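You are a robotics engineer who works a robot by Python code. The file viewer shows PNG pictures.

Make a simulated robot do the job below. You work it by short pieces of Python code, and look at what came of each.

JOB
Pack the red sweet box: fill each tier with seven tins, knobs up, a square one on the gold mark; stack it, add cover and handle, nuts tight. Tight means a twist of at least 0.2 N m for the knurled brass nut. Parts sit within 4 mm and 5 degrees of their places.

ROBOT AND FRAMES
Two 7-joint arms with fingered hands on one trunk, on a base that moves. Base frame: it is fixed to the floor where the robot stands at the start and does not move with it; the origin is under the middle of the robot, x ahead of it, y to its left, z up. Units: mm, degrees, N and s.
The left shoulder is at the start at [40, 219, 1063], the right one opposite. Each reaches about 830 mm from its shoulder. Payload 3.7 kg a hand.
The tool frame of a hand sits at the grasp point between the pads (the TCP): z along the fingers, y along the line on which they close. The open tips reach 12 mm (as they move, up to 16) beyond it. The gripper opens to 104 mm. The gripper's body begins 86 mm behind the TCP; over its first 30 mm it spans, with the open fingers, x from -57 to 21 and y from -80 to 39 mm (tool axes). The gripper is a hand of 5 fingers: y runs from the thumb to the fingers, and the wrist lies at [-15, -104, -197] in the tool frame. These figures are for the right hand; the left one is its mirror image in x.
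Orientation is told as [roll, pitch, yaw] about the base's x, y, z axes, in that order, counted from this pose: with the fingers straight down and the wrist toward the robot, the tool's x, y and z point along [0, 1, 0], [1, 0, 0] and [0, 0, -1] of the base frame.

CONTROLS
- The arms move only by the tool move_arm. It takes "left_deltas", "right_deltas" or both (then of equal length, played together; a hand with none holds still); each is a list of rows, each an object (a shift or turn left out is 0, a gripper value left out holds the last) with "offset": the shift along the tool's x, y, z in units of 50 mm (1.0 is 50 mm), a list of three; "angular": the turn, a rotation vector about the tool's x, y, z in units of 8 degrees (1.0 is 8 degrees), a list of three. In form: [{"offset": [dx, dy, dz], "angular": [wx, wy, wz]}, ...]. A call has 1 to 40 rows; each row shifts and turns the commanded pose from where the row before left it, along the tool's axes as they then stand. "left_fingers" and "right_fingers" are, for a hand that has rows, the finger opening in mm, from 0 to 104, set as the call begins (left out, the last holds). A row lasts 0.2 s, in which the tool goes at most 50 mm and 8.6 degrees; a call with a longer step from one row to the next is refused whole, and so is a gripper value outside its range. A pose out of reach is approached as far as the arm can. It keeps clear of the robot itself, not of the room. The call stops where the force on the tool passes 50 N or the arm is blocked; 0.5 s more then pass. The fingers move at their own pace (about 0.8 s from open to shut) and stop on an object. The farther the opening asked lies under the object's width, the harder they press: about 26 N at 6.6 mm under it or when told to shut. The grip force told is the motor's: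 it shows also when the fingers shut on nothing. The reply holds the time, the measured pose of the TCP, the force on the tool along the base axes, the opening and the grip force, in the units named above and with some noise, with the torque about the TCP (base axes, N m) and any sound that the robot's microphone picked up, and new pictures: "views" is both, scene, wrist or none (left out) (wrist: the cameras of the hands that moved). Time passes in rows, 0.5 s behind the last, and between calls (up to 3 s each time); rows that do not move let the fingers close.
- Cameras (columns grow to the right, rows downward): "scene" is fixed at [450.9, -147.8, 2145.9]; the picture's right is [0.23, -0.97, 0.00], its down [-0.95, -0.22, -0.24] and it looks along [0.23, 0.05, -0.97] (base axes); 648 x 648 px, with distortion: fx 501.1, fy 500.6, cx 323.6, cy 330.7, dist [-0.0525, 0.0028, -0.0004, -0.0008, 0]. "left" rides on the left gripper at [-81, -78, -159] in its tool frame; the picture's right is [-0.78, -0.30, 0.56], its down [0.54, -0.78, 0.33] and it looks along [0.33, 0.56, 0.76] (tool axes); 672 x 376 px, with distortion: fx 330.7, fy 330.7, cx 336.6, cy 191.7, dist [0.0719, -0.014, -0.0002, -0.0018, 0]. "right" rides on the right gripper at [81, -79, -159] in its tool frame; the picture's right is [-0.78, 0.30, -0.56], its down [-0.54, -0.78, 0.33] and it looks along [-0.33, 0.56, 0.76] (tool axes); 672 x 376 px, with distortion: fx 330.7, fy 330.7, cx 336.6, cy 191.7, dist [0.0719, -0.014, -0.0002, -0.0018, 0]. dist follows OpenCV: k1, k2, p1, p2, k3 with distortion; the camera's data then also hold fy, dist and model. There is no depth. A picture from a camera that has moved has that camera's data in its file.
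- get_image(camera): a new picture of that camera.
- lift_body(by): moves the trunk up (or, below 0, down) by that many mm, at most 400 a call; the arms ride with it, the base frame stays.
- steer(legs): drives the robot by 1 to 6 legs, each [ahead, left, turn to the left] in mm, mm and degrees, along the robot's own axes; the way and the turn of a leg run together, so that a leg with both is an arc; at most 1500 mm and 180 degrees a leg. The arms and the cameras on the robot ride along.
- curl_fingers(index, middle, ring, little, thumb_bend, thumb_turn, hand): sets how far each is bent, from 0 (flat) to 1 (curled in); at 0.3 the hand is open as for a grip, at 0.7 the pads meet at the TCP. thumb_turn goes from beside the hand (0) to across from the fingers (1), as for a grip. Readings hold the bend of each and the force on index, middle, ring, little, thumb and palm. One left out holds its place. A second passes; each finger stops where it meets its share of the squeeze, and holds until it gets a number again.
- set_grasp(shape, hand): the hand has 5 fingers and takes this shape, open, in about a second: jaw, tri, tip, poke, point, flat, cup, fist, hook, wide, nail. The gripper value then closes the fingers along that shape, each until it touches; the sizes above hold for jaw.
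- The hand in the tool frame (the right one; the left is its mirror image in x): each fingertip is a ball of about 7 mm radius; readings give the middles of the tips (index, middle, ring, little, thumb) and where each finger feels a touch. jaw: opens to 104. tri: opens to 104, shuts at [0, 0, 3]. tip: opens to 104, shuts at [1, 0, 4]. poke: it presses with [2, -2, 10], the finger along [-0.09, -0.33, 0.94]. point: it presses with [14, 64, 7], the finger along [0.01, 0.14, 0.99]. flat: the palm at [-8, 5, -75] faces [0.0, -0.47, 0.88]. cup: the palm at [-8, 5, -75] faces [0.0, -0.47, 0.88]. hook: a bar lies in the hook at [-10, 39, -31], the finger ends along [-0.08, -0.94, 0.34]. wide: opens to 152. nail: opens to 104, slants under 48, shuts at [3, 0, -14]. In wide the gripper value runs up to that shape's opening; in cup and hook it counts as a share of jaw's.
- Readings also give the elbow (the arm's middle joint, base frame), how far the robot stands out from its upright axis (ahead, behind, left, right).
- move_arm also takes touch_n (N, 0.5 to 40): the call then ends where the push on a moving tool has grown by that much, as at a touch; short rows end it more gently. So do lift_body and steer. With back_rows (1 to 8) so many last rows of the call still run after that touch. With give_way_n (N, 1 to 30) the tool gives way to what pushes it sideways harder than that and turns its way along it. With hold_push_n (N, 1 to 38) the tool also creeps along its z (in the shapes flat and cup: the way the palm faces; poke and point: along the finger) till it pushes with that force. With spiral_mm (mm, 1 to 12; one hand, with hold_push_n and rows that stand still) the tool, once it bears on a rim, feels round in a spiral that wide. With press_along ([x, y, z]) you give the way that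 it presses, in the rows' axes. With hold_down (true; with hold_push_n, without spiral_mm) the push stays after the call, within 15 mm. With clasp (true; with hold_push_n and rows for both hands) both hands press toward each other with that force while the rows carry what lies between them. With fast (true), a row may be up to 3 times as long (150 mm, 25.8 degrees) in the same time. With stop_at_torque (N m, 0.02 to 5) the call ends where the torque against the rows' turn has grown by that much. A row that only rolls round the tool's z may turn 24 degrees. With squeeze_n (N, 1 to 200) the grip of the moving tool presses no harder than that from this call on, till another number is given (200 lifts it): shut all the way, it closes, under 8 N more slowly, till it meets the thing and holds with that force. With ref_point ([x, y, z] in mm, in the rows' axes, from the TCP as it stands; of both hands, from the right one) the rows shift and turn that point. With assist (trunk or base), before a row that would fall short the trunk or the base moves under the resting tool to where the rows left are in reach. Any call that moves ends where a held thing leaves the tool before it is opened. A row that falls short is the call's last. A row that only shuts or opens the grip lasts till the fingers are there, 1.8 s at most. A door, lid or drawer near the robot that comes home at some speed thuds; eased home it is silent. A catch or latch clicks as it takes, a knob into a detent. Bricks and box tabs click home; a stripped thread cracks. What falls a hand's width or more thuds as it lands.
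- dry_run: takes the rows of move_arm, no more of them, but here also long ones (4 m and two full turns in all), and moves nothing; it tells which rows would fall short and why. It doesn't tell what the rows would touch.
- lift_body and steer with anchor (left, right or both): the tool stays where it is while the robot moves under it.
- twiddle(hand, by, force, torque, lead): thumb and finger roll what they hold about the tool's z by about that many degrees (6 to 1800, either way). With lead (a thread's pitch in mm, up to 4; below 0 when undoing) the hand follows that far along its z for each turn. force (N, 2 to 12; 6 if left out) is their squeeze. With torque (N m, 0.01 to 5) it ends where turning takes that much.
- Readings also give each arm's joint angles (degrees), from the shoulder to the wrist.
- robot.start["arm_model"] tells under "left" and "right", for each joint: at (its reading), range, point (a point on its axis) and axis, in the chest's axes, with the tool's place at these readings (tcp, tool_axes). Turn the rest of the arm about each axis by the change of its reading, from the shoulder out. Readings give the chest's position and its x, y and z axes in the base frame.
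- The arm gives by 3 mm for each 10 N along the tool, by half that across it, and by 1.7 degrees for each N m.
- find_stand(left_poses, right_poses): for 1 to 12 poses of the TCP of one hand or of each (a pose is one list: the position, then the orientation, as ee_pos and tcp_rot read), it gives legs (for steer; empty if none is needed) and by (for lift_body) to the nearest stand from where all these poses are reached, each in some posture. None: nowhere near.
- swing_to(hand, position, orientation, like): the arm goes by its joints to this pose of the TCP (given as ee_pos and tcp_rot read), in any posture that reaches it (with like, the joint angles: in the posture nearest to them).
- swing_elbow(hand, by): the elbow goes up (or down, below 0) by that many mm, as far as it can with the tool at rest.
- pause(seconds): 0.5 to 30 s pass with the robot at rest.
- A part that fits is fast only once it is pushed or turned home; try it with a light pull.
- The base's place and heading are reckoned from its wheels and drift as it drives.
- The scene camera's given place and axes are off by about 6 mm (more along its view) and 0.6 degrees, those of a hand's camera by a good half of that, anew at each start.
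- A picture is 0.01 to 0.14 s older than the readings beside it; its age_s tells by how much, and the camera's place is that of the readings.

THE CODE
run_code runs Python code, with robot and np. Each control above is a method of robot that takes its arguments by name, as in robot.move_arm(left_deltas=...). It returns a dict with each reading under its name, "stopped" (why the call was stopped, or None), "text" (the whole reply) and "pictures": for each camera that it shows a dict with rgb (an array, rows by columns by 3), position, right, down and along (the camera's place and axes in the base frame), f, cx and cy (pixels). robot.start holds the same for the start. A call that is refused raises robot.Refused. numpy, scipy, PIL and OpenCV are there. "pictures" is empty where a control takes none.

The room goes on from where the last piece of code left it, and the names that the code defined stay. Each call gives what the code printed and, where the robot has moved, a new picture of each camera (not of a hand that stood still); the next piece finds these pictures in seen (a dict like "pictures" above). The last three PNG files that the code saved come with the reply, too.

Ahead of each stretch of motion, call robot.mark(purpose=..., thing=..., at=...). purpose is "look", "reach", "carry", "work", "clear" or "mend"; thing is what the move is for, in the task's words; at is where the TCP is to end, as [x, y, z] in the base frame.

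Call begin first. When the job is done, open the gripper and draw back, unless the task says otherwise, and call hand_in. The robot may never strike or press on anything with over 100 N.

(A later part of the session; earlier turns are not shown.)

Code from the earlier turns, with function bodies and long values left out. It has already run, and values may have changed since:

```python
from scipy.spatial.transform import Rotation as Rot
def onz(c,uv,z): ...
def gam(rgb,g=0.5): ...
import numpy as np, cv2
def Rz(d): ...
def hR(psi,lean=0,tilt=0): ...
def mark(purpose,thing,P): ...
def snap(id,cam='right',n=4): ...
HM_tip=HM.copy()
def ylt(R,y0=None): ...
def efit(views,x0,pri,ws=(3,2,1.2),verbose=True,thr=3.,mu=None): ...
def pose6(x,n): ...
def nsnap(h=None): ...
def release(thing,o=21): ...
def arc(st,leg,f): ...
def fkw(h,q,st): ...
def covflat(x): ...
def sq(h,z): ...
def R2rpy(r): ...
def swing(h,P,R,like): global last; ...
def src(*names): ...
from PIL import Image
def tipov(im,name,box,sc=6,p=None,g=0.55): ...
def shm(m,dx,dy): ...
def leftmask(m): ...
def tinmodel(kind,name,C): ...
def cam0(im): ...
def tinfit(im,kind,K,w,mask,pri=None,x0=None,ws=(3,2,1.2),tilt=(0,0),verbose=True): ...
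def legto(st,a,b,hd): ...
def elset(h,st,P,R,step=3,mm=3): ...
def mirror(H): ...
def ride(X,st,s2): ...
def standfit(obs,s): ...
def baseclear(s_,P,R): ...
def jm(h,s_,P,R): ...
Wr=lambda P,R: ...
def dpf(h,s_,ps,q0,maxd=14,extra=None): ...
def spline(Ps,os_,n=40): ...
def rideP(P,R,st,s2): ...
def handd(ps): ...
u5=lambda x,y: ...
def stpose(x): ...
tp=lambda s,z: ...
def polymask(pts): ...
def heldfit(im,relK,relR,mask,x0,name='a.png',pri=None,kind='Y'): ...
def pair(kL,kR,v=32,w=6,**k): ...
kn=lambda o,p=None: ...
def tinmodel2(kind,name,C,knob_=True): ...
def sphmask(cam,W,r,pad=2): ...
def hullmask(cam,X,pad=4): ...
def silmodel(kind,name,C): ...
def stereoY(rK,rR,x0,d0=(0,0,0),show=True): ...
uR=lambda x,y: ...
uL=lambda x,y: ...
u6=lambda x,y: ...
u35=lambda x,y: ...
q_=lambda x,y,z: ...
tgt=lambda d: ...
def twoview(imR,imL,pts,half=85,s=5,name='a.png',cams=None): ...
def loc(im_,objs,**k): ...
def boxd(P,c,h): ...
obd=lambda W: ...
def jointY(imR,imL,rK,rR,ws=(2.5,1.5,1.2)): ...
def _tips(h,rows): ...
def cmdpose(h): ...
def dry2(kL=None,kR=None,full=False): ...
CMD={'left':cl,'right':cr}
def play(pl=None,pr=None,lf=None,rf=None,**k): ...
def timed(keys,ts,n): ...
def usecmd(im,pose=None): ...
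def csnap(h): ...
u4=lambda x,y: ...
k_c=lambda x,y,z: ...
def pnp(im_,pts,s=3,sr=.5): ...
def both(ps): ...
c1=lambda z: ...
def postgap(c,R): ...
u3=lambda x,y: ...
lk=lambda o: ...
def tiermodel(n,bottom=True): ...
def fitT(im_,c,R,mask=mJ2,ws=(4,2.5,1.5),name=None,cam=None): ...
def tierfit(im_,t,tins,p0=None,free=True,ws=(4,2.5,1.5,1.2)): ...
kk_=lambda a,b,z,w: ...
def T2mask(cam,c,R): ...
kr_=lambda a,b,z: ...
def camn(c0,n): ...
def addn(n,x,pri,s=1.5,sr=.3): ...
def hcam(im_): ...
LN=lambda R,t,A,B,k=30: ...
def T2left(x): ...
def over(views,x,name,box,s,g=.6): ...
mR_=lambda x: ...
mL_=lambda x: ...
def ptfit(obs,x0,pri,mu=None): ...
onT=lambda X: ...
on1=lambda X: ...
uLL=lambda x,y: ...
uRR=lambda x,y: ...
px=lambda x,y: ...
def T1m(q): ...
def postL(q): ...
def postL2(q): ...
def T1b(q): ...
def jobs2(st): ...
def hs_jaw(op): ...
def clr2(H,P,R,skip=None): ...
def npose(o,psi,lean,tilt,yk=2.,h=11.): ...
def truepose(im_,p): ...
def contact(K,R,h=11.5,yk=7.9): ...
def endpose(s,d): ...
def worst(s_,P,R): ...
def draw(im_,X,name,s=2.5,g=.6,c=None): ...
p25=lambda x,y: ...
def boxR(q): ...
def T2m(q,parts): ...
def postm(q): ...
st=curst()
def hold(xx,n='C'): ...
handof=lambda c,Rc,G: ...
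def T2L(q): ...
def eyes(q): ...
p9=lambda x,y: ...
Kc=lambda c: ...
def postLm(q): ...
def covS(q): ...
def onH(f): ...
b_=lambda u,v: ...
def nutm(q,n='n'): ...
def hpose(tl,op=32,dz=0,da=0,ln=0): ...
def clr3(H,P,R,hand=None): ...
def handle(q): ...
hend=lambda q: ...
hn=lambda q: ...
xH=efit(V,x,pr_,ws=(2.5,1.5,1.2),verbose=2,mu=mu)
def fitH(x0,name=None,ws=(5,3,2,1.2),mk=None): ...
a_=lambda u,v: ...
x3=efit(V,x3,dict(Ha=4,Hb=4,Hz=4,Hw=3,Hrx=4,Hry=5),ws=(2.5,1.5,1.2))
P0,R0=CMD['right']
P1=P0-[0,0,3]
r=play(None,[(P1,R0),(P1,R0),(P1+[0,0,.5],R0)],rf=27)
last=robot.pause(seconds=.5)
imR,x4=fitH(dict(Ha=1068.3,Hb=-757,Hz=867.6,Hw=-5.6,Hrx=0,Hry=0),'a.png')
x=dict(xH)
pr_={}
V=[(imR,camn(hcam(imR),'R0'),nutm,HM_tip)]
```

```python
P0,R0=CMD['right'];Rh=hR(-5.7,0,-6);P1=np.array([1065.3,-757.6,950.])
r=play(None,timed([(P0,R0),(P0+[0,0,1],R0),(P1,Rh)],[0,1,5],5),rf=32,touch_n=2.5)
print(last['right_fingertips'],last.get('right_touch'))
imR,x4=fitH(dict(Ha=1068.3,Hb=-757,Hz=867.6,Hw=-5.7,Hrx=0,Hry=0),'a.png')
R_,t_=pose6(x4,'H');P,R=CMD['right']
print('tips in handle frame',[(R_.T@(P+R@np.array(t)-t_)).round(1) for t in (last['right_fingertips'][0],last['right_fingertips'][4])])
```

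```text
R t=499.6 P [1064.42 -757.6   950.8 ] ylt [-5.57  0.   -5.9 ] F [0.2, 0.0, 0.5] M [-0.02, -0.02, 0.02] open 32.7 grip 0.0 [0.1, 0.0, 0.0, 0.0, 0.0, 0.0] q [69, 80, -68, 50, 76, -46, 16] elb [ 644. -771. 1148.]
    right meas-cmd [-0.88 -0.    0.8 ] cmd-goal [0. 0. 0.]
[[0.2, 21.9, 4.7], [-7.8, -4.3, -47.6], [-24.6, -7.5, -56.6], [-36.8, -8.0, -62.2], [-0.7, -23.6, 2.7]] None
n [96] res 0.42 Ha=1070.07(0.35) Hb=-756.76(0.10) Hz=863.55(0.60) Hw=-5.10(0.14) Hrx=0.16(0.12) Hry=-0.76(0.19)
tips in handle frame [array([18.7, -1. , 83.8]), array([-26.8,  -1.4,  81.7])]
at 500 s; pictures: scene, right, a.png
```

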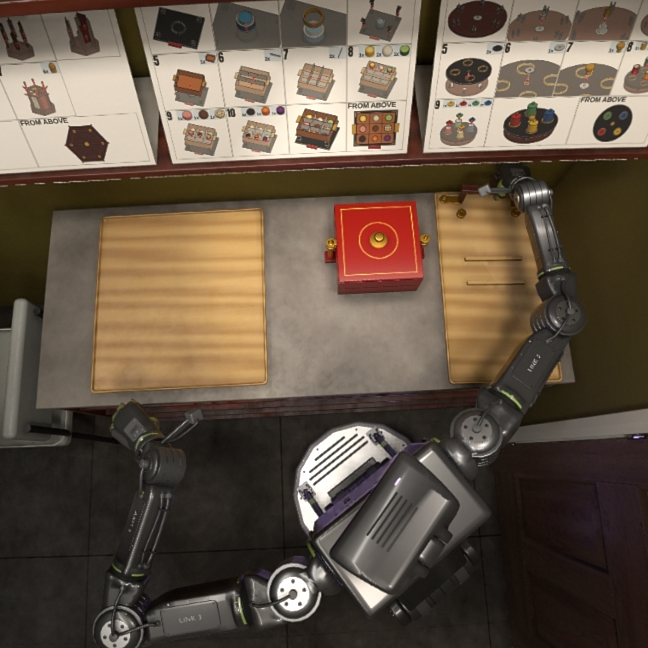

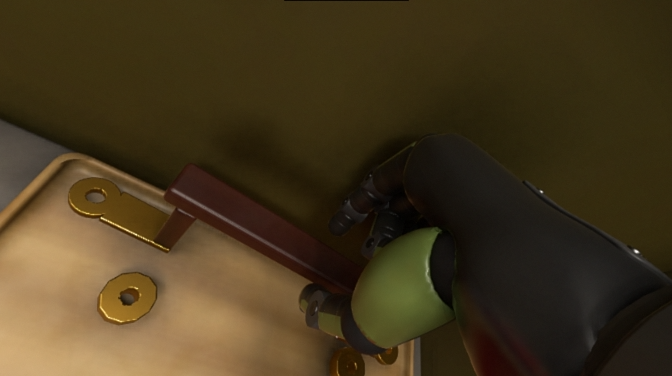

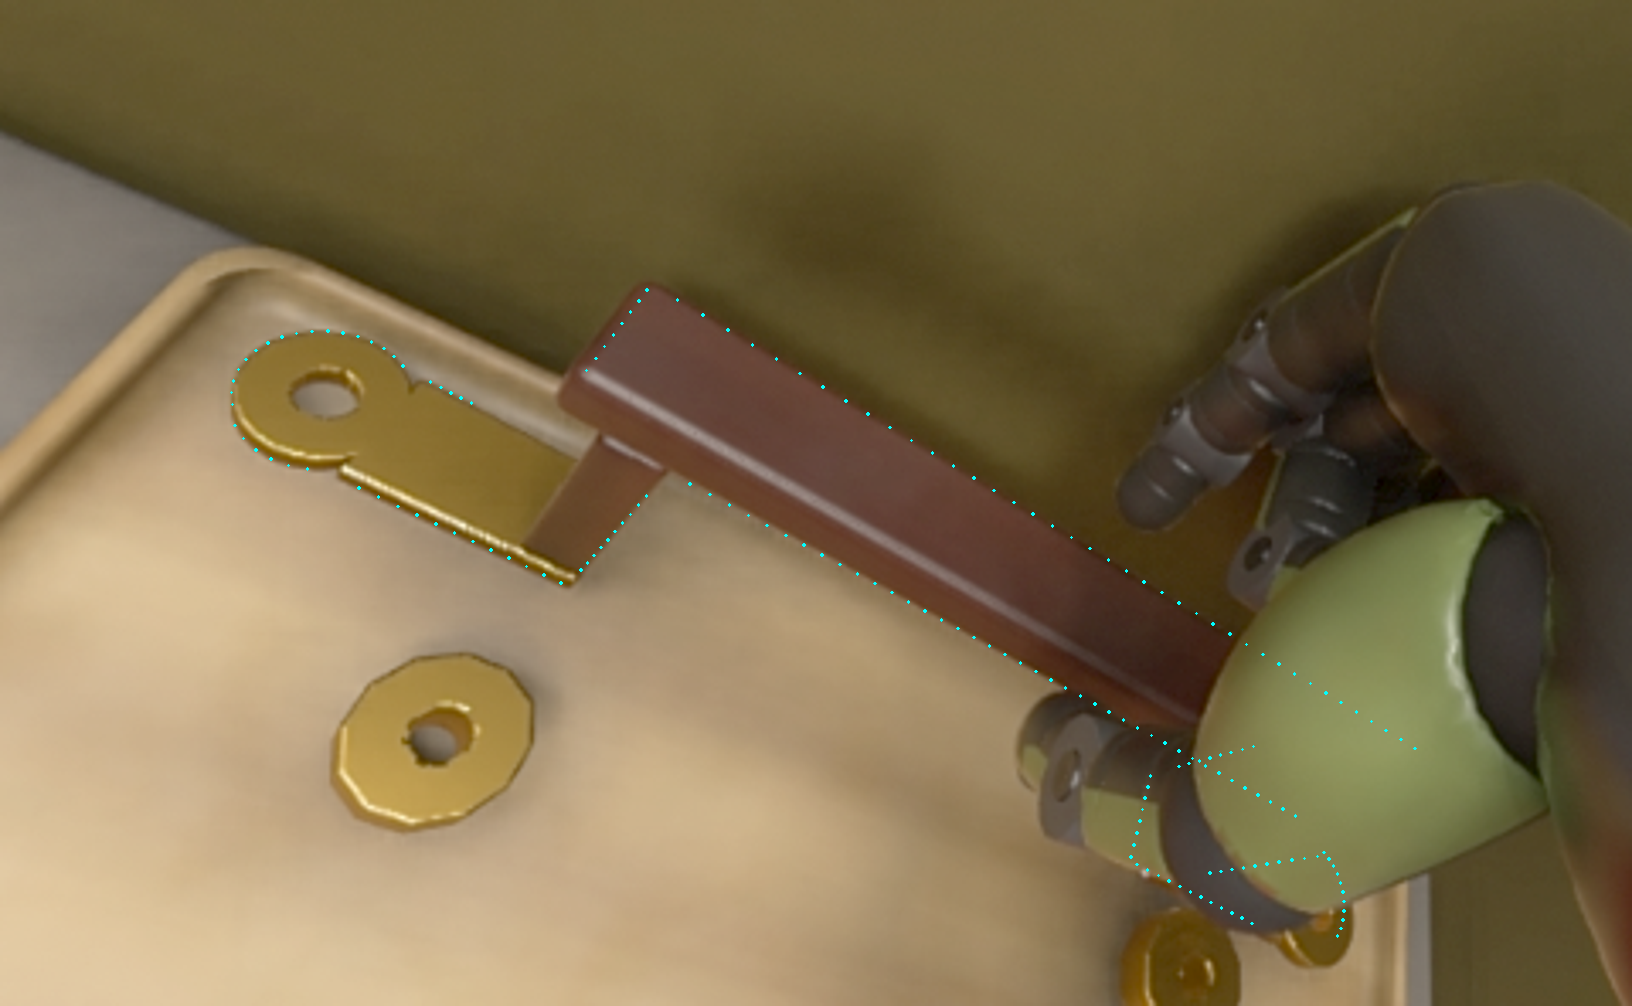

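```python
x=dict(x4);x.update(Ha=1068.3,Hb=-757,Hz=867.6,Hw=-5.7,Hrx=0,Hry=0)
x5=efit([(imR,cam0(imR),lambda q:handle(q)[:1]+handle(q)[2:]+hend(q),HM_tip)],x,dict(Ha=2,Hb=2,Hz=.5,Hw=.3,Hrx=.2,Hry=.5),ws=(3,2,1.2))
R_,t_=pose6(x5,'H');P0,R0=CMD['right']
P1=t_+R_@[-2.6,-.4,0];P1[2]=938.2;print(P0,P1)
mark('mend','handle',P1)
r=play(None,timed([(P0,R0),(P1+[0,0,7],R0),(P1,R0)],[0,2,5],5),touch_n=2.5)
assert not r['stopped']
P2=P1+[1.6,-.15,0]
r=play(None,[(P1,R0),(P1+[.8,0,0],R0),(P2,R0),(P2,R0),(P2,R0),(P2,R0)],rf=0,squeeze_n=18)
print(last['right_fingertips'],last.get('right_touch'))
def tipsH(x):
    R_,t_=pose6(x,'H');P,R=CMD['right'];print('tips in handle frame',[(R_.T@(P+R@np.array(t)-t_)).round(1) for t in (last['right_fingertips'][0],last['right_fingertips'][4])])
HK=('Ha','Hb','Hz','Hw','Hrx','Hry')
imR,x6=fitH({k:x5[k] for k in HK},'b.png',ws=(4,2.5,1.5,1.2));tipsH(x6)
assert 14<last['right_opening']<28
mark('carry','handle',P2+[0,0,6])
r=play(None,timed([(P2,R0),(P2+[0,0,6],R0)],[0,4],4))
print(last['right_fingertips'],last.get('right_touch'))
x=dict(x6);x['Hz']+=5
imR,x7=fitH({k:x[k] for k in HK},'a.png');tipsH(x7)
```

```text
n [61] res 0.44 Ha=1069.45(0.29) Hb=-757.29(0.08) Hz=867.15(0.29) Hw=-5.44(0.14) Hrx=-0.10(0.08) Hry=0.86(0.19)
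[1065.3 -757.6  950. ] [1066.83 -757.45  938.2 ]
R t=501.0 P [1067.65 -757.58  938.  ] ylt [-5.57  0.   -5.9 ] F [-0.3, -0.8, -0.2] M [0.03, 0.01, 0.0] open 32.7 grip 0.1 [0.0, 0.0, 0.0, 0.0, 0.0, 0.0] q [67, 79, -69, 49, 77, -44, 16] elb [ 648. -767. 1144.]
    right meas-cmd [ 0.82 -0.13 -0.2 ] cmd-goal [0. 0. 0.]
R t=503.1 P [1068.5  -756.78  938.8 ] ylt [-5.57  0.   -5.9 ] F [-0.13, 0.03, 0.18] M [-0.03, 0.03, -0.01] open 15.7 grip 18.3 [15.9, 0.0, 0.0, 0.1, 15.9, 0.1] q [68, 78, -69, 49, 77, -44, 15] elb [ 647. -768. 1145.]
    right meas-cmd [0.07 0.82 0.6 ] cmd-goal [0. 0. 0.]
[[4.2, 12.6, 5.1], [-8.4, -1.9, -58.4], [-24.6, -6.0, -64.6], [-36.5, -7.6, -70.1], [0.5, -17.2, 3.7]] [[3.4, 9.7, 4.8], None, None, None, [0.9, -11.5, 3.1]]
n [52] res 0.55 Ha=1078.47(0.53) Hb=-757.39(0.13) Hz=869.04(0.75) Hw=-0.47(0.22) Hrx=1.08(0.21) Hry=-6.05(0.30)
tips in handle frame [array([10.2,  4. , 64.6]), array([-19.8,   3. ,  66.1])]
R t=504.3 P [1069.1  -756.85  944.4 ] ylt [-5.57  0.   -5.9 ] F [0.0, 0.2, -0.8] M [0.0, -0.01, 0.0] open 14.8 grip 17.6 [16.8, 0.0, 0.0, 0.0, 16.8, 0.0] q [68, 78, -68, 48, 76, -45, 15] elb [ 649. -768. 1145.]
    right meas-cmd [0.67 0.75 0.2 ] cmd-goal [0. 0. 0.]
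[[4.0, 13.4, 3.6], [-7.7, -1.8, -59.7], [-24.3, -4.8, -65.9], [-37.3, -4.5, -71.4], [3.1, -17.0, 3.2]] [[3.3, 9.8, 3.9], None, None, None, [2.5, -12.8, 2.5]]
n [63] res 0.35 Ha=1074.93(0.35) Hb=-758.79(0.15) Hz=866.52(0.70) Hw=-2.77(0.16) Hrx=4.11(0.19) Hry=-3.59(0.20)
tips in handle frame [array([11.8,  9.8, 74.4]), array([-18.6,  10.3,  73.4])]
at 504 s; pictures: scene, right, b.png, a.png
```

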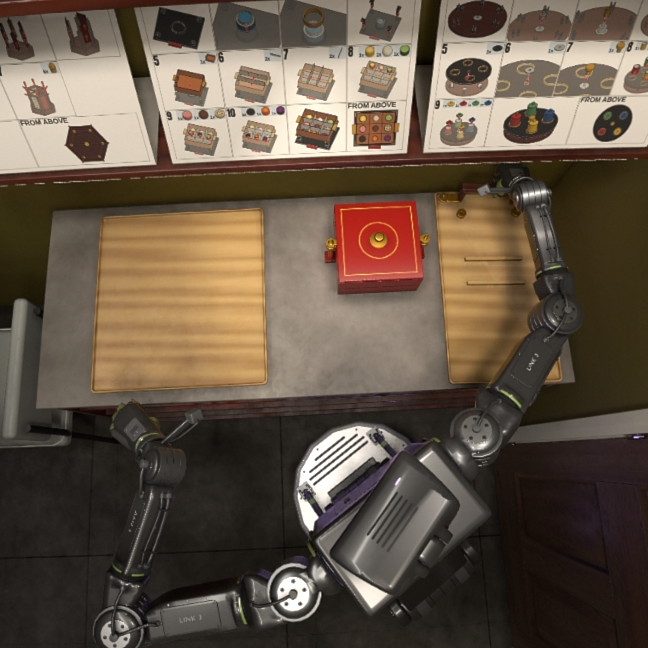

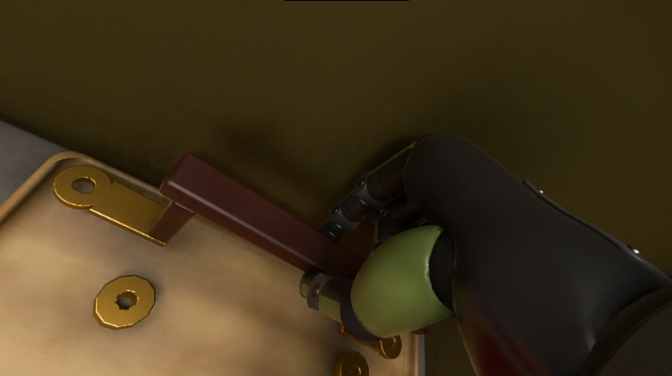

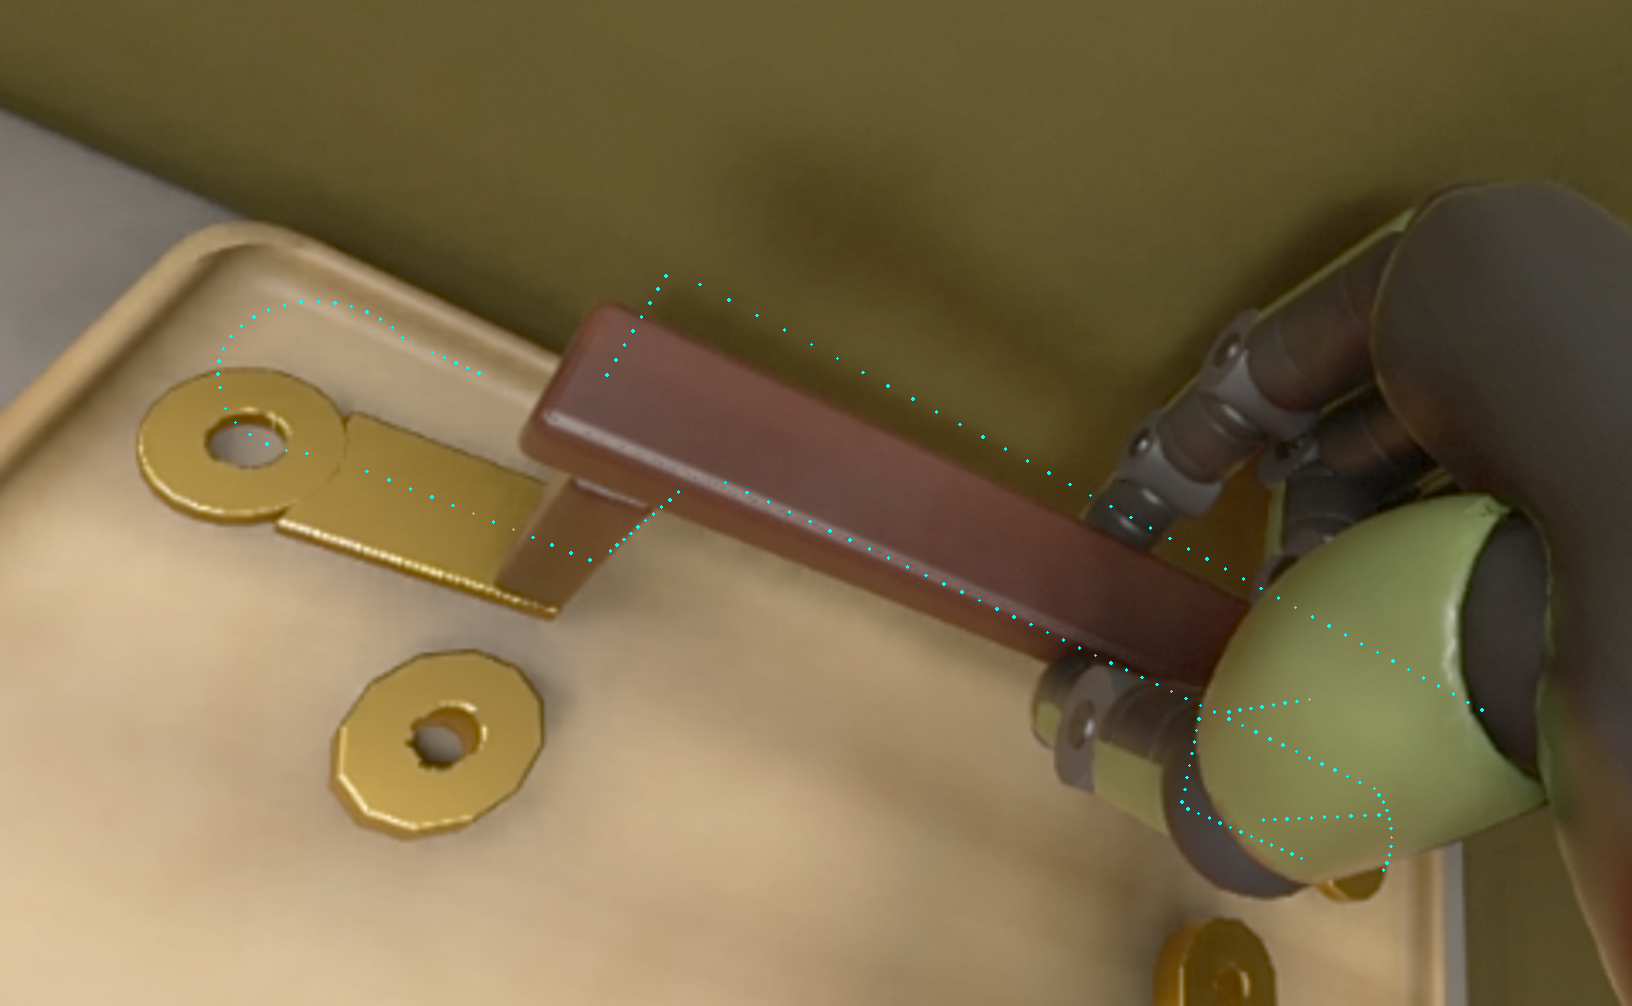

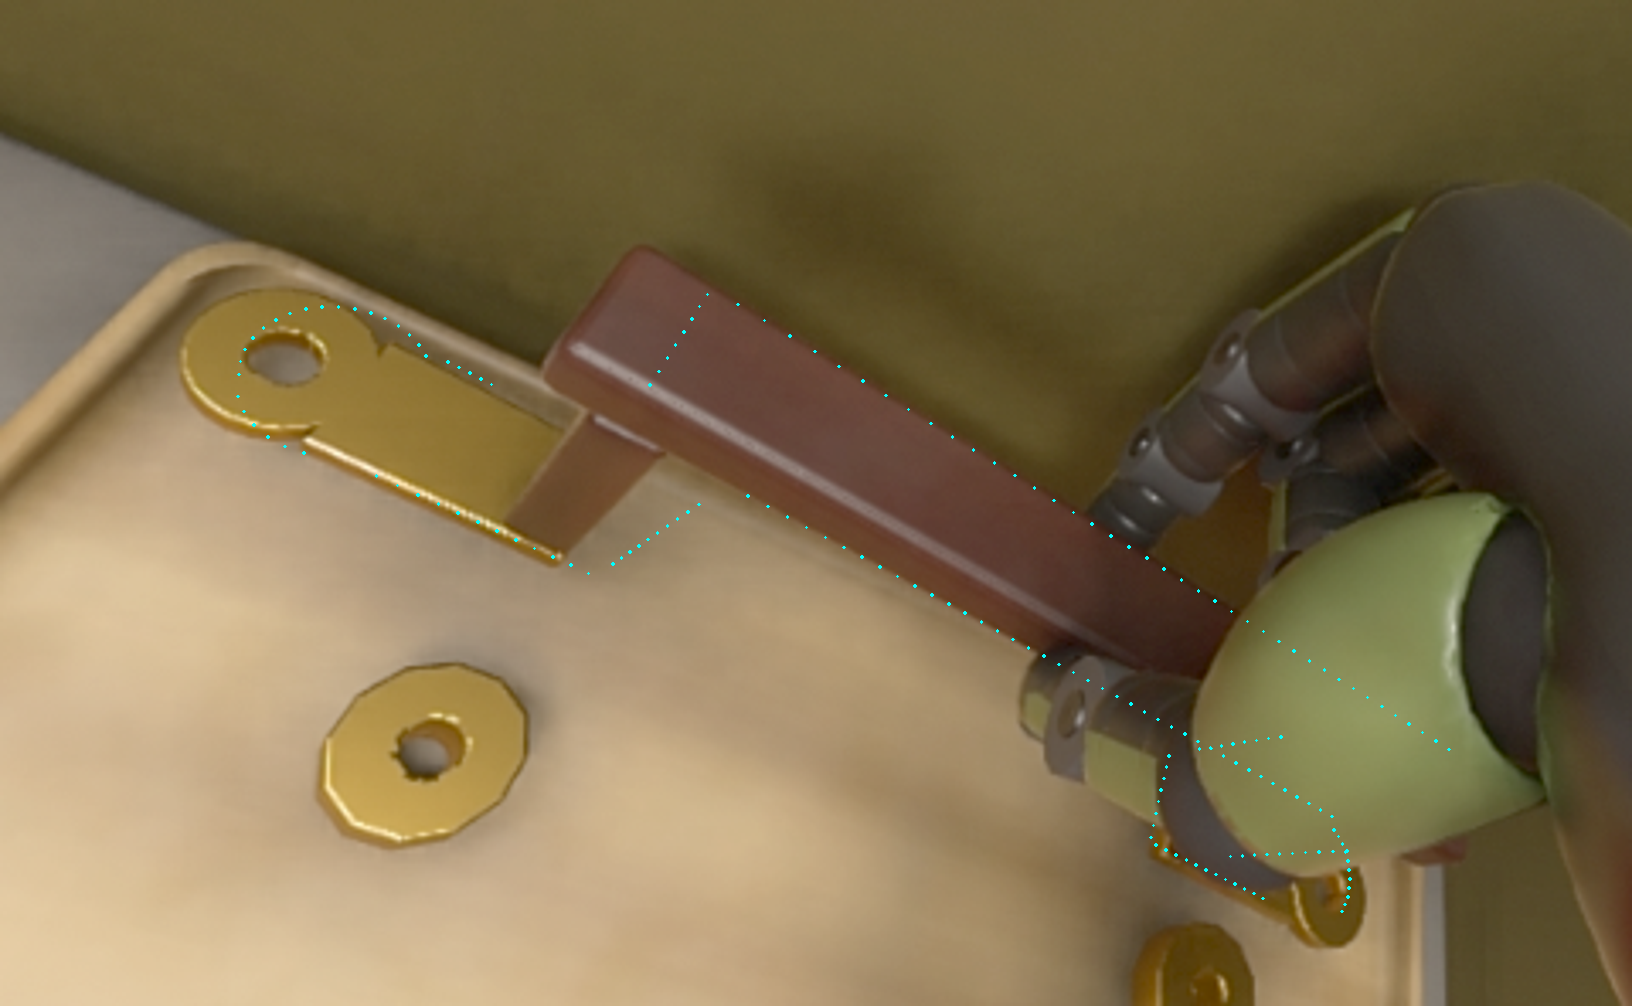

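```python
def ptsH(im_,x0,d,name='a.png'):
    c_=cam0(im_);F={'eL':lambda q:(0,q['ey'],q['ft']),'fL':lambda q:(-q['fw']+.5,q['fy'],0),'bF':lambda q:(q['hw']-.8,q['hl']-.8,q['ht']-.8),'bN':lambda q:(-q['hw']+.8,q['hl']-.8,q['hb']+.8),'fR':lambda q:(-q['fw']+.5,-q['fy'],0),'eR':lambda q:(0,-q['ey'],q['ft'])}
    x=ptfit([(c_,onH(F[k]),a_(*uv),.8 if k[0]=='b' else .5) for k,uv in d.items()],x0,dict(Ha=15,Hb=15,Hz=15,Hw=10,Hrx=10,Hry=20))
    V=[(im_,c_,handle2,HM_tip)];x=efit(V,x,dict(Ha=4,Hb=4,Hz=4,Hw=3,Hrx=4,Hry=5),ws=(2,1.5,1.2));over(V,x,name,[np.array((0,80,480,376))],3.4);return x
def handle2(q):
    R,t=pose6(q,'H');return handle(q)+hend(q)+[('c',R,t+R@[0,-q['ey'],0],q['ft'],q['er'],60,130),('c',R,t+R@[0,q['ey'],0],q['ft'],4.9,-70,70)]
x8=ptsH(imR,x7,dict(eL=(287,357),fL=(558,566),bF=(643,247),bN=(545,378),fR=(1152,855),eR=(1331,890)));tipsH(x8)
R_,t_=pose6(x8,'H');print('foot corners',[(t_+R_@[a,b,0]).round(1) for a in(-12,12) for b in(-122,122)])
```

```text
res [-0.   0.3  0.6  0.1  0.7 -2.1 -0.6  1.7 -1.3 -0.7  0.6  0.5] {'Ha': 1070.29, 'Hb': -751.79, 'Hz': 873.94, 'Hw': -4.32, 'Hrx': 1.22, 'Hry': -2.05}
n [115] res 0.47 Ha=1070.73(0.10) Hb=-751.95(0.06) Hz=872.53(0.24) Hw=-4.22(0.06) Hrx=1.13(0.06) Hry=-2.19(0.12)
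tips in handle frame [array([14.5, -0.6, 69. ]), array([-15.9,  -0.8,  67.4])]
foot corners [array([1049.8, -872.7,  869.3]), array([1067.7, -629.4,  874.8]), array([1073.8, -874.5,  870.2]), array([1091.6, -631.2,  875.7])]
at 504 s; pictures: a.png
```

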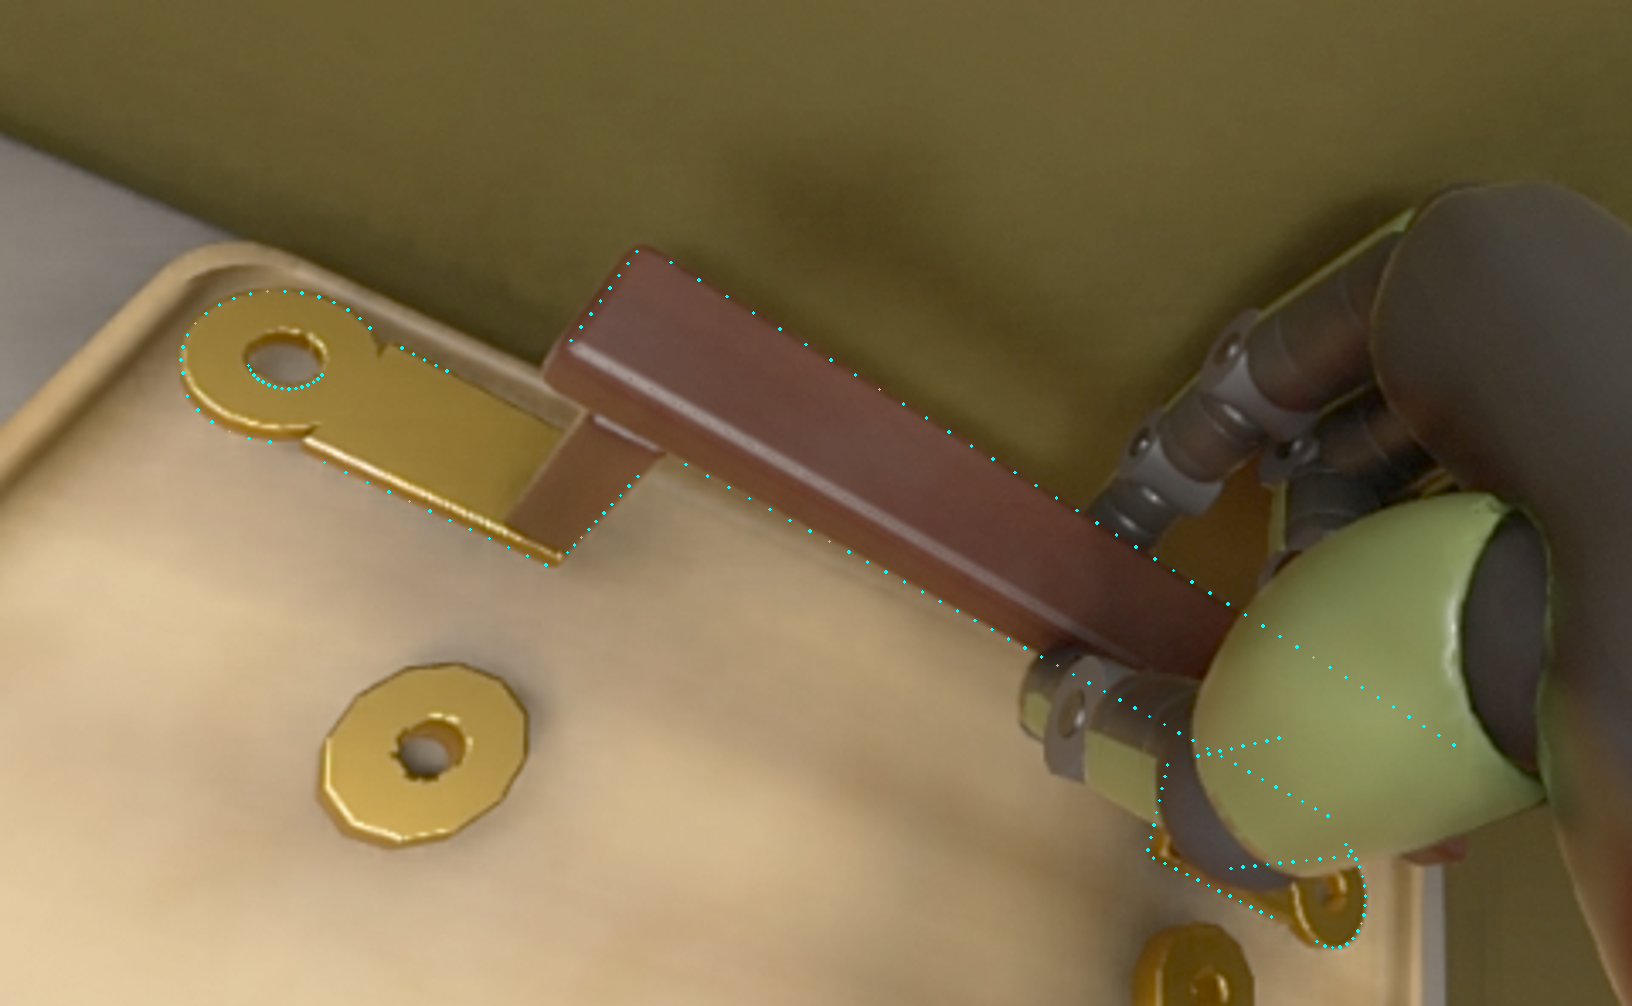

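```python
GH=hold(x8,'H');R_,t_=pose6(x8,'H')
ck=[(t_,R_),(t_+[-2,0,22],R_),(t_+[-25,0,48],Rz(.6)@R_),(t_+[-62,2,72],Rz(1.5)@R_)]
cp=timed(ck,[0,4,7,11],11);pr=[handof(c,Rr,GH) for c,Rr in cp];pr[0]=CMD['right']
t__=dry2(None,pr);print(t__)
mark('carry','handle',np.array([916.7,-424,1038]))
r=play(None,pr);print(last['right_fingertips'],last.get('right_touch'))
def xof(c,Rr):
    w=np.degrees(np.arctan2(Rr[1,0],Rr[0,0]));v=np.degrees(Rot.from_matrix(Rr@Rz(w).T).as_rotvec());return dict(Ha=c[0],Hb=c[1],Hz=c[2],Hw=w,Hrx=v[0],Hry=v[1])
def predH(G):
    P,R=CMD['right'];Rr=R@G[1].T;return xof(P-Rr@G[0],Rr)
def fitH2(x0,name='a.png',ws=(4,2.5,1.5,1.2)):
    im_=csnap('right');x=dict(xH);x.update(x0);V=[(im_,cam0(im_),handle2,HM_tip)]
    x=efit(V,x,dict(Ha=4,Hb=4,Hz=3,Hw=3,Hrx=3,Hry=4),ws=ws);print('   pred',{k:round(float(v),2) for k,v in x0.items()})
    if name: over(V,x,name,[np.array((0,80,480,376))],3.4)
    return im_,x
imR,x9=fitH2(predH(GH));tipsH(x9)
```

```text
every row is in reach
R t=506.8 P [1006.47 -754.54 1016.6 ] ylt [-4.28 -0.1  -6.3 ] F [0.2, 0.5, -1.7] M [-0.01, 0.03, -0.01] open 15.4 grip 17.8 [17.3, 0.0, 0.0, 0.0, 17.5, 0.1] q [71, 93, -66, 73, 73, -55, 24] elb [ 594. -818. 1176.]
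    right meas-cmd [-0.11  1.12  0.4 ] cmd-goal [0. 0. 0.]
[[4.0, 13.4, 3.6], [-7.7, -1.8, -59.7], [-24.3, -4.8, -65.9], [-37.3, -4.5, -71.4], [5.5, -17.2, 2.8]] [[4.0, 9.7, 4.5], None, None, None, [4.4, -12.3, 3.4]]
n [29] res 0.50 Ha=1008.93(0.21) Hb=-748.09(0.13) Hz=945.82(0.63) Hw=-2.53(0.11) Hrx=1.87(0.14) Hry=-4.27(0.26)
   pred {'Ha': 1008.73, 'Hb': -749.95, 'Hz': 944.53, 'Hw': -2.75, 'Hrx': 1.19, 'Hry': -2.16}
tips in handle frame [array([16.7, -1.6, 67.3]), array([-13.8,   0.7,  67. ])]
at 507 s; pictures: scene, right, a.png
```

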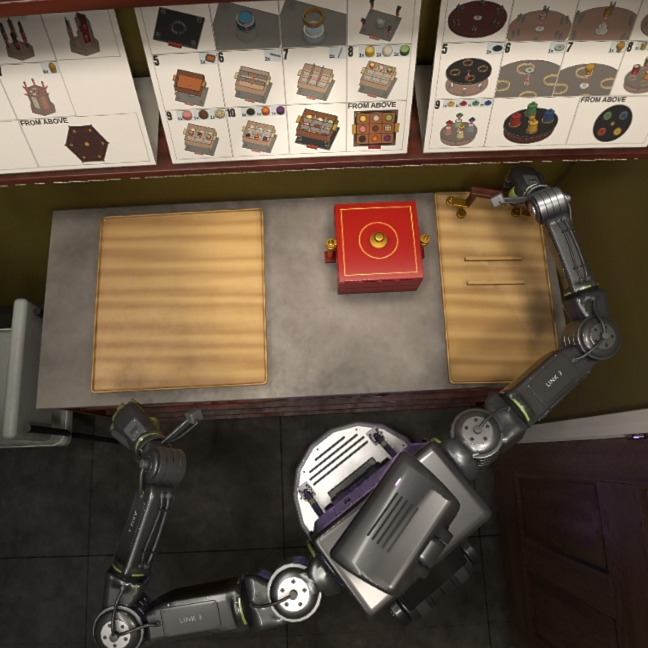

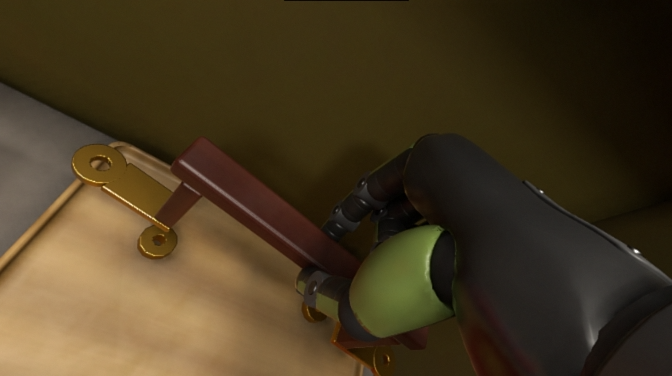

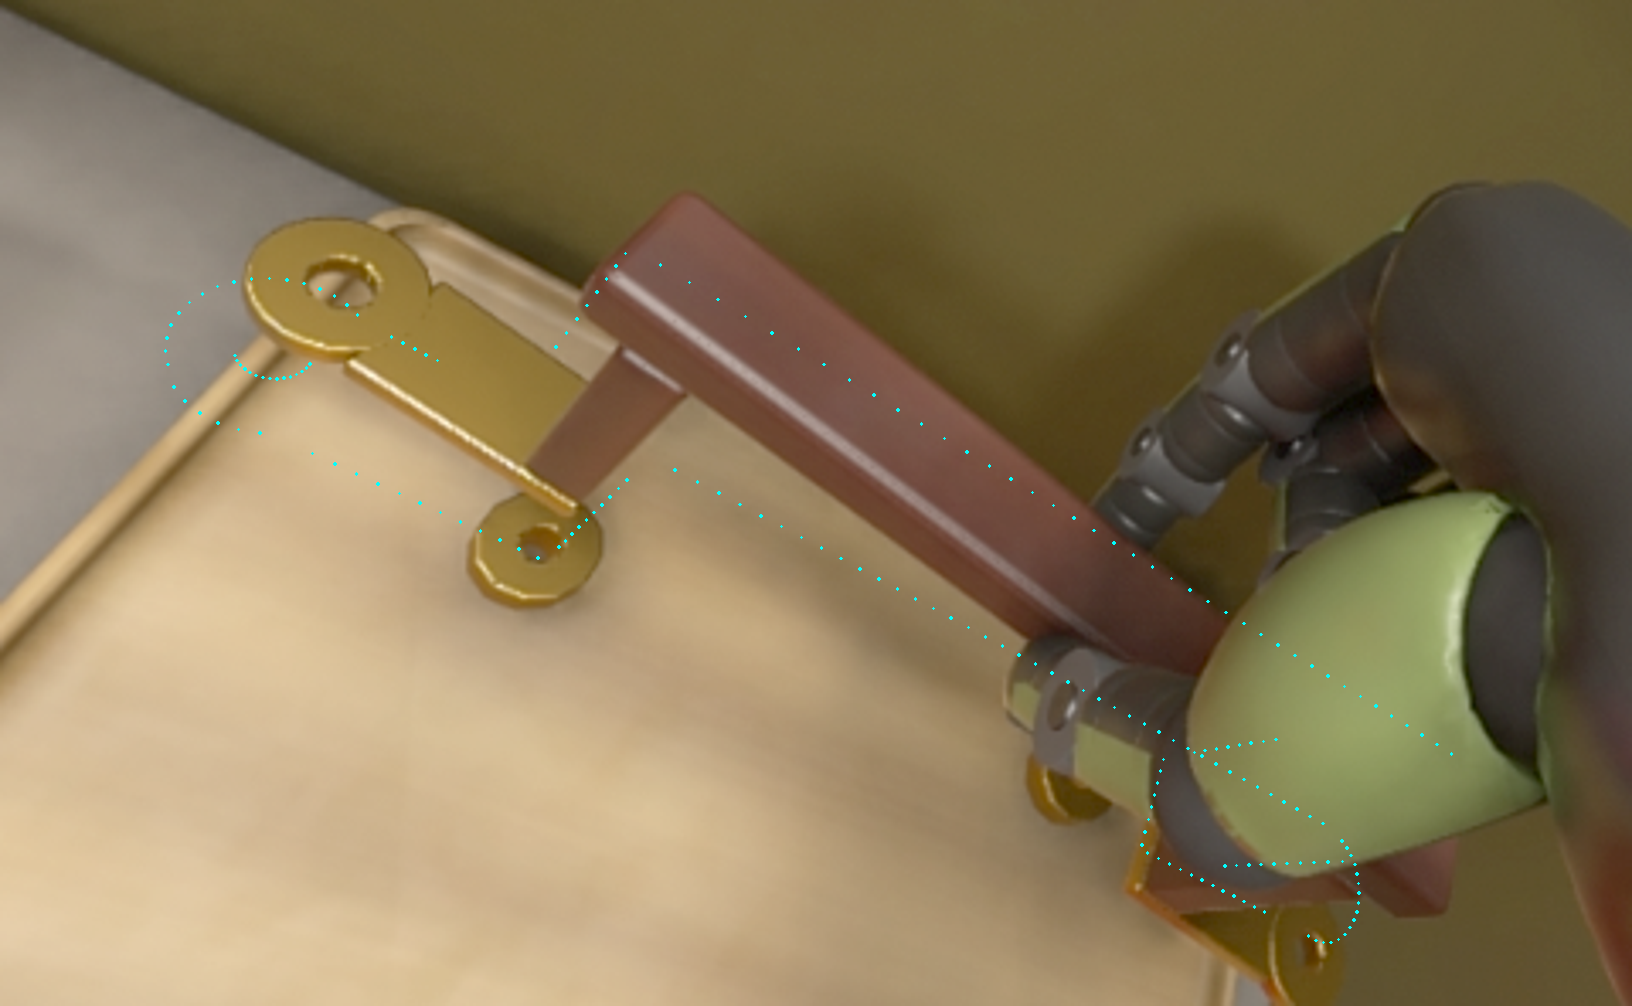

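```python
x10=ptsH(imR,x9,dict(eL=(343,281),fL=(572,518),bF=(690,192),bN=(580,305),fR=(1130,890),eR=(1312,950)));tipsH(x10)
R_,t_=pose6(x10,'H');print('foot corners',[(t_+R_@[a,b,0]).round(1) for a in(-12,12) for b in(-122,122)])
S=snap('Sx11','scene',4);print(onz(cam0(S),np.array([(465,259),(522,259),(467,283),(525,283)],float),869))
Image.fromarray(gam(S['c']['rgb'],.7)).crop((425,170,575,320)).resize((1050,1050),Image.BICUBIC).save('b.png')
```

```text
res [-0.5  1.1  0.3 -1.   1.1 -2.2 -0.3  2.3 -1.2 -1.8  0.7  1.5] {'Ha': 1008.12, 'Hb': -747.66, 'Hz': 947.24, 'Hw': -9.72, 'Hrx': 2.18, 'Hry': -1.75}
n [123] res 0.42 Ha=1008.50(0.12) Hb=-747.43(0.06) Hz=945.31(0.20) Hw=-9.94(0.04) Hrx=2.26(0.06) Hry=-1.65(0.08)
tips in handle frame [array([14.2, -0.1, 68.5]), array([-16.3,  -1.7,  66.8])]
foot corners [array([ 975.7, -865.4,  939.7]), array([1017.7, -625.3,  950.4]), array([ 999.3, -869.6,  940.2]), array([1041.3, -629.4,  950.9])]
[[ 894.59 -674.49  869.  ]
 [ 889.27 -834.46  869.  ]
 [ 824.7  -672.25  869.  ]
 [ 819.01 -833.03  869.  ]]
at 507 s; pictures: a.png, b.png
```

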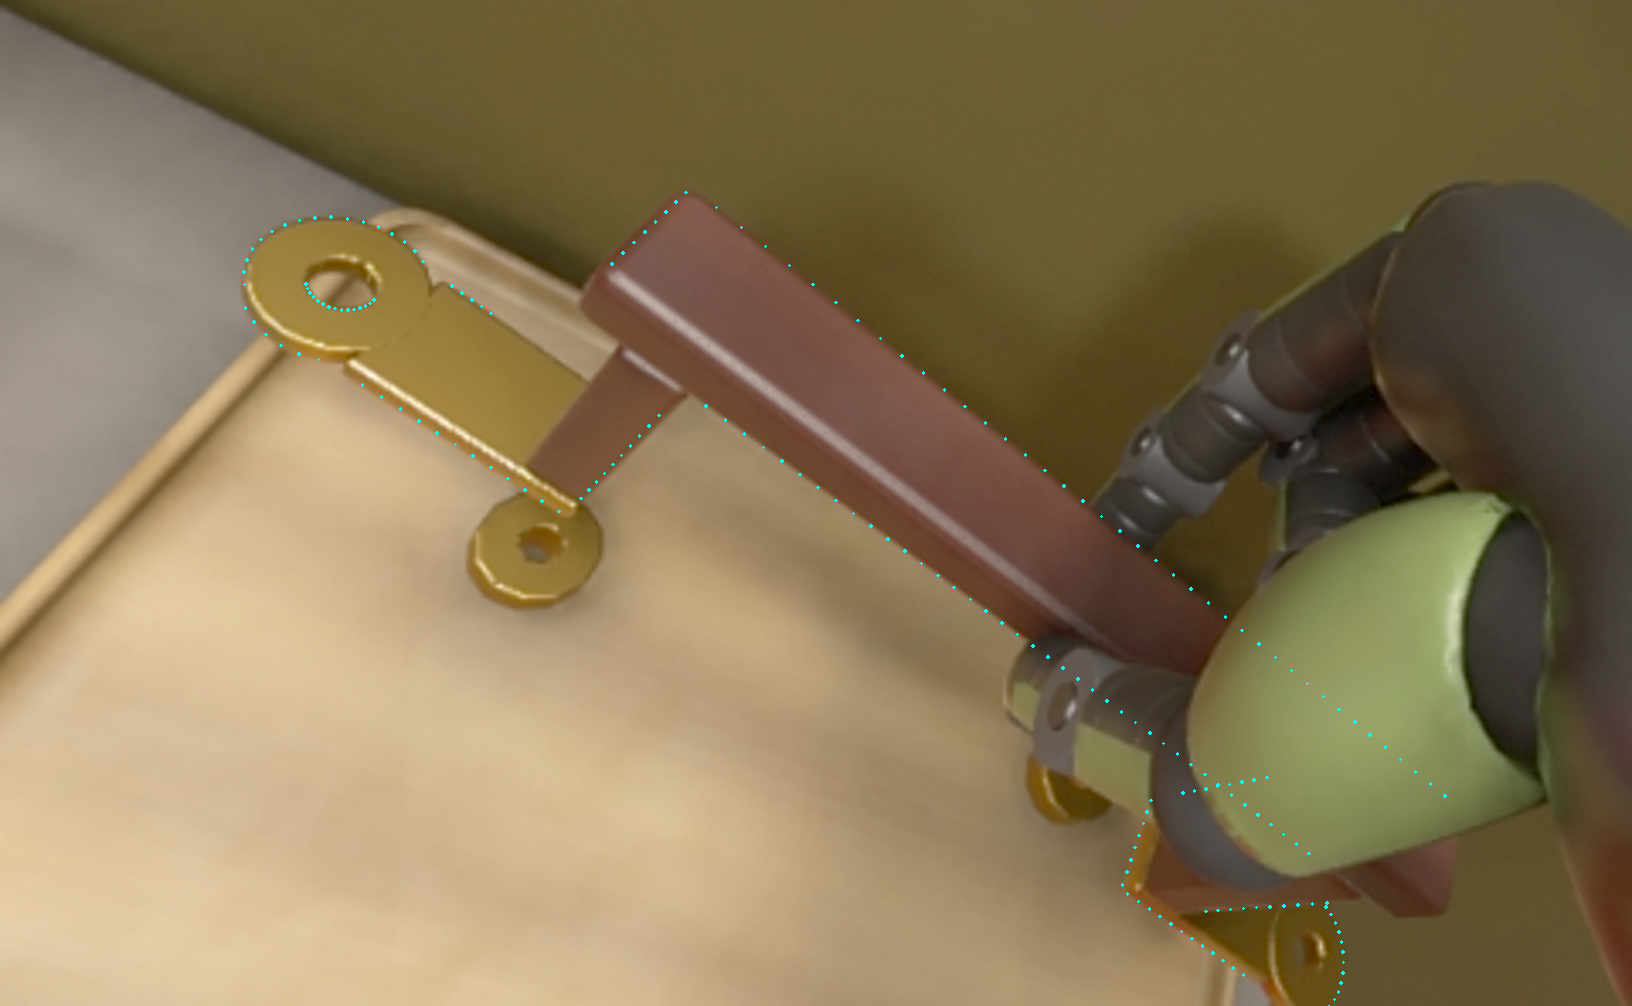

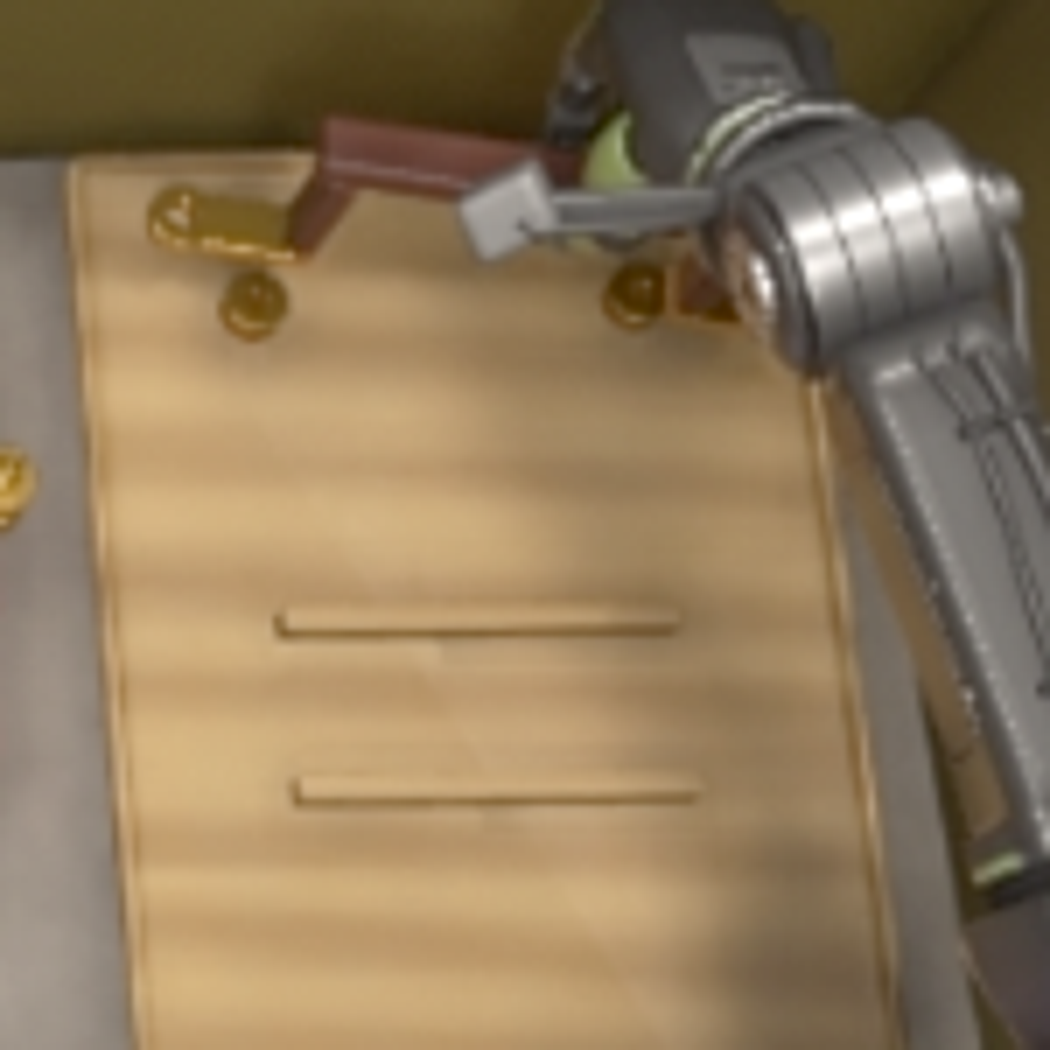

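```python
GH=hold(x10,'H');R_,t_=pose6(x10,'H');tgt=np.array([962,-755.5,866.8]);Rt_=Rz(2)
ck=[(t_,R_),(np.array([972,-753,915.]),Rz(-1)),(tgt+[0,0,16],Rt_),(tgt+[0,0,5],Rt_),(tgt+[0,0,.3],Rt_)]
cp=timed(ck,[0,4,7,9,12],12);pr=[handof(c,Rr,GH) for c,Rr in cp];pr[0]=CMD['right']
print(dry2(None,pr),[round(worst(st,*p)[1]) for p in pr[::3]],ylt(pr[-1][1]))
mark('mend','handle',pr[-1][0])
r=play(None,pr);print(last['right_fingertips'],last.get('right_touch'))
imR,x11=fitH2(predH(GH),ws=(7,4,2.5,1.5,1.2));tipsH(x11)
```

```text
every row is in reach [-819, -833, -842, -842, -841] [ 7.77 -2.38 -4.51]
R t=509.5 P [ 962.46 -759.88  939.4 ] ylt [ 7.75 -2.29 -4.4 ] F [-1.0, -0.1, -1.8] M [0.03, 0.05, 0.02] open 15.3 grip 17.9 [17.3, 0.1, 0.0, 0.0, 17.3, 0.1] q [70, 100, -83, 80, 85, -38, 12] elb [ 560. -838. 1184.]
    right meas-cmd [-0.78  0.9   1.12] cmd-goal [0. 0. 0.]
[[4.0, 13.4, 3.6], [-7.7, -1.8, -59.7], [-24.3, -4.8, -65.9], [-37.3, -4.5, -71.4], [3.2, -17.7, 3.1]] [[3.8, 10.1, 4.5], None, None, None, [3.9, -12.4, 3.0]]
n [65] res 0.56 Ha=967.07(0.16) Hb=-756.11(0.10) Hz=867.56(0.36) Hw=4.19(0.07) Hrx=-0.46(0.11) Hry=-5.39(0.16)
   pred {'Ha': 962.0, 'Hb': -755.5, 'Hz': 867.1, 'Hw': 2.0, 'Hrx': 0.0, 'Hry': 0.0}
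tips in handle frame [array([15.5, -0.6, 66.9]), array([-15.5,  -3.5,  67.8])]
at 510 s; pictures: scene, right, a.png
```

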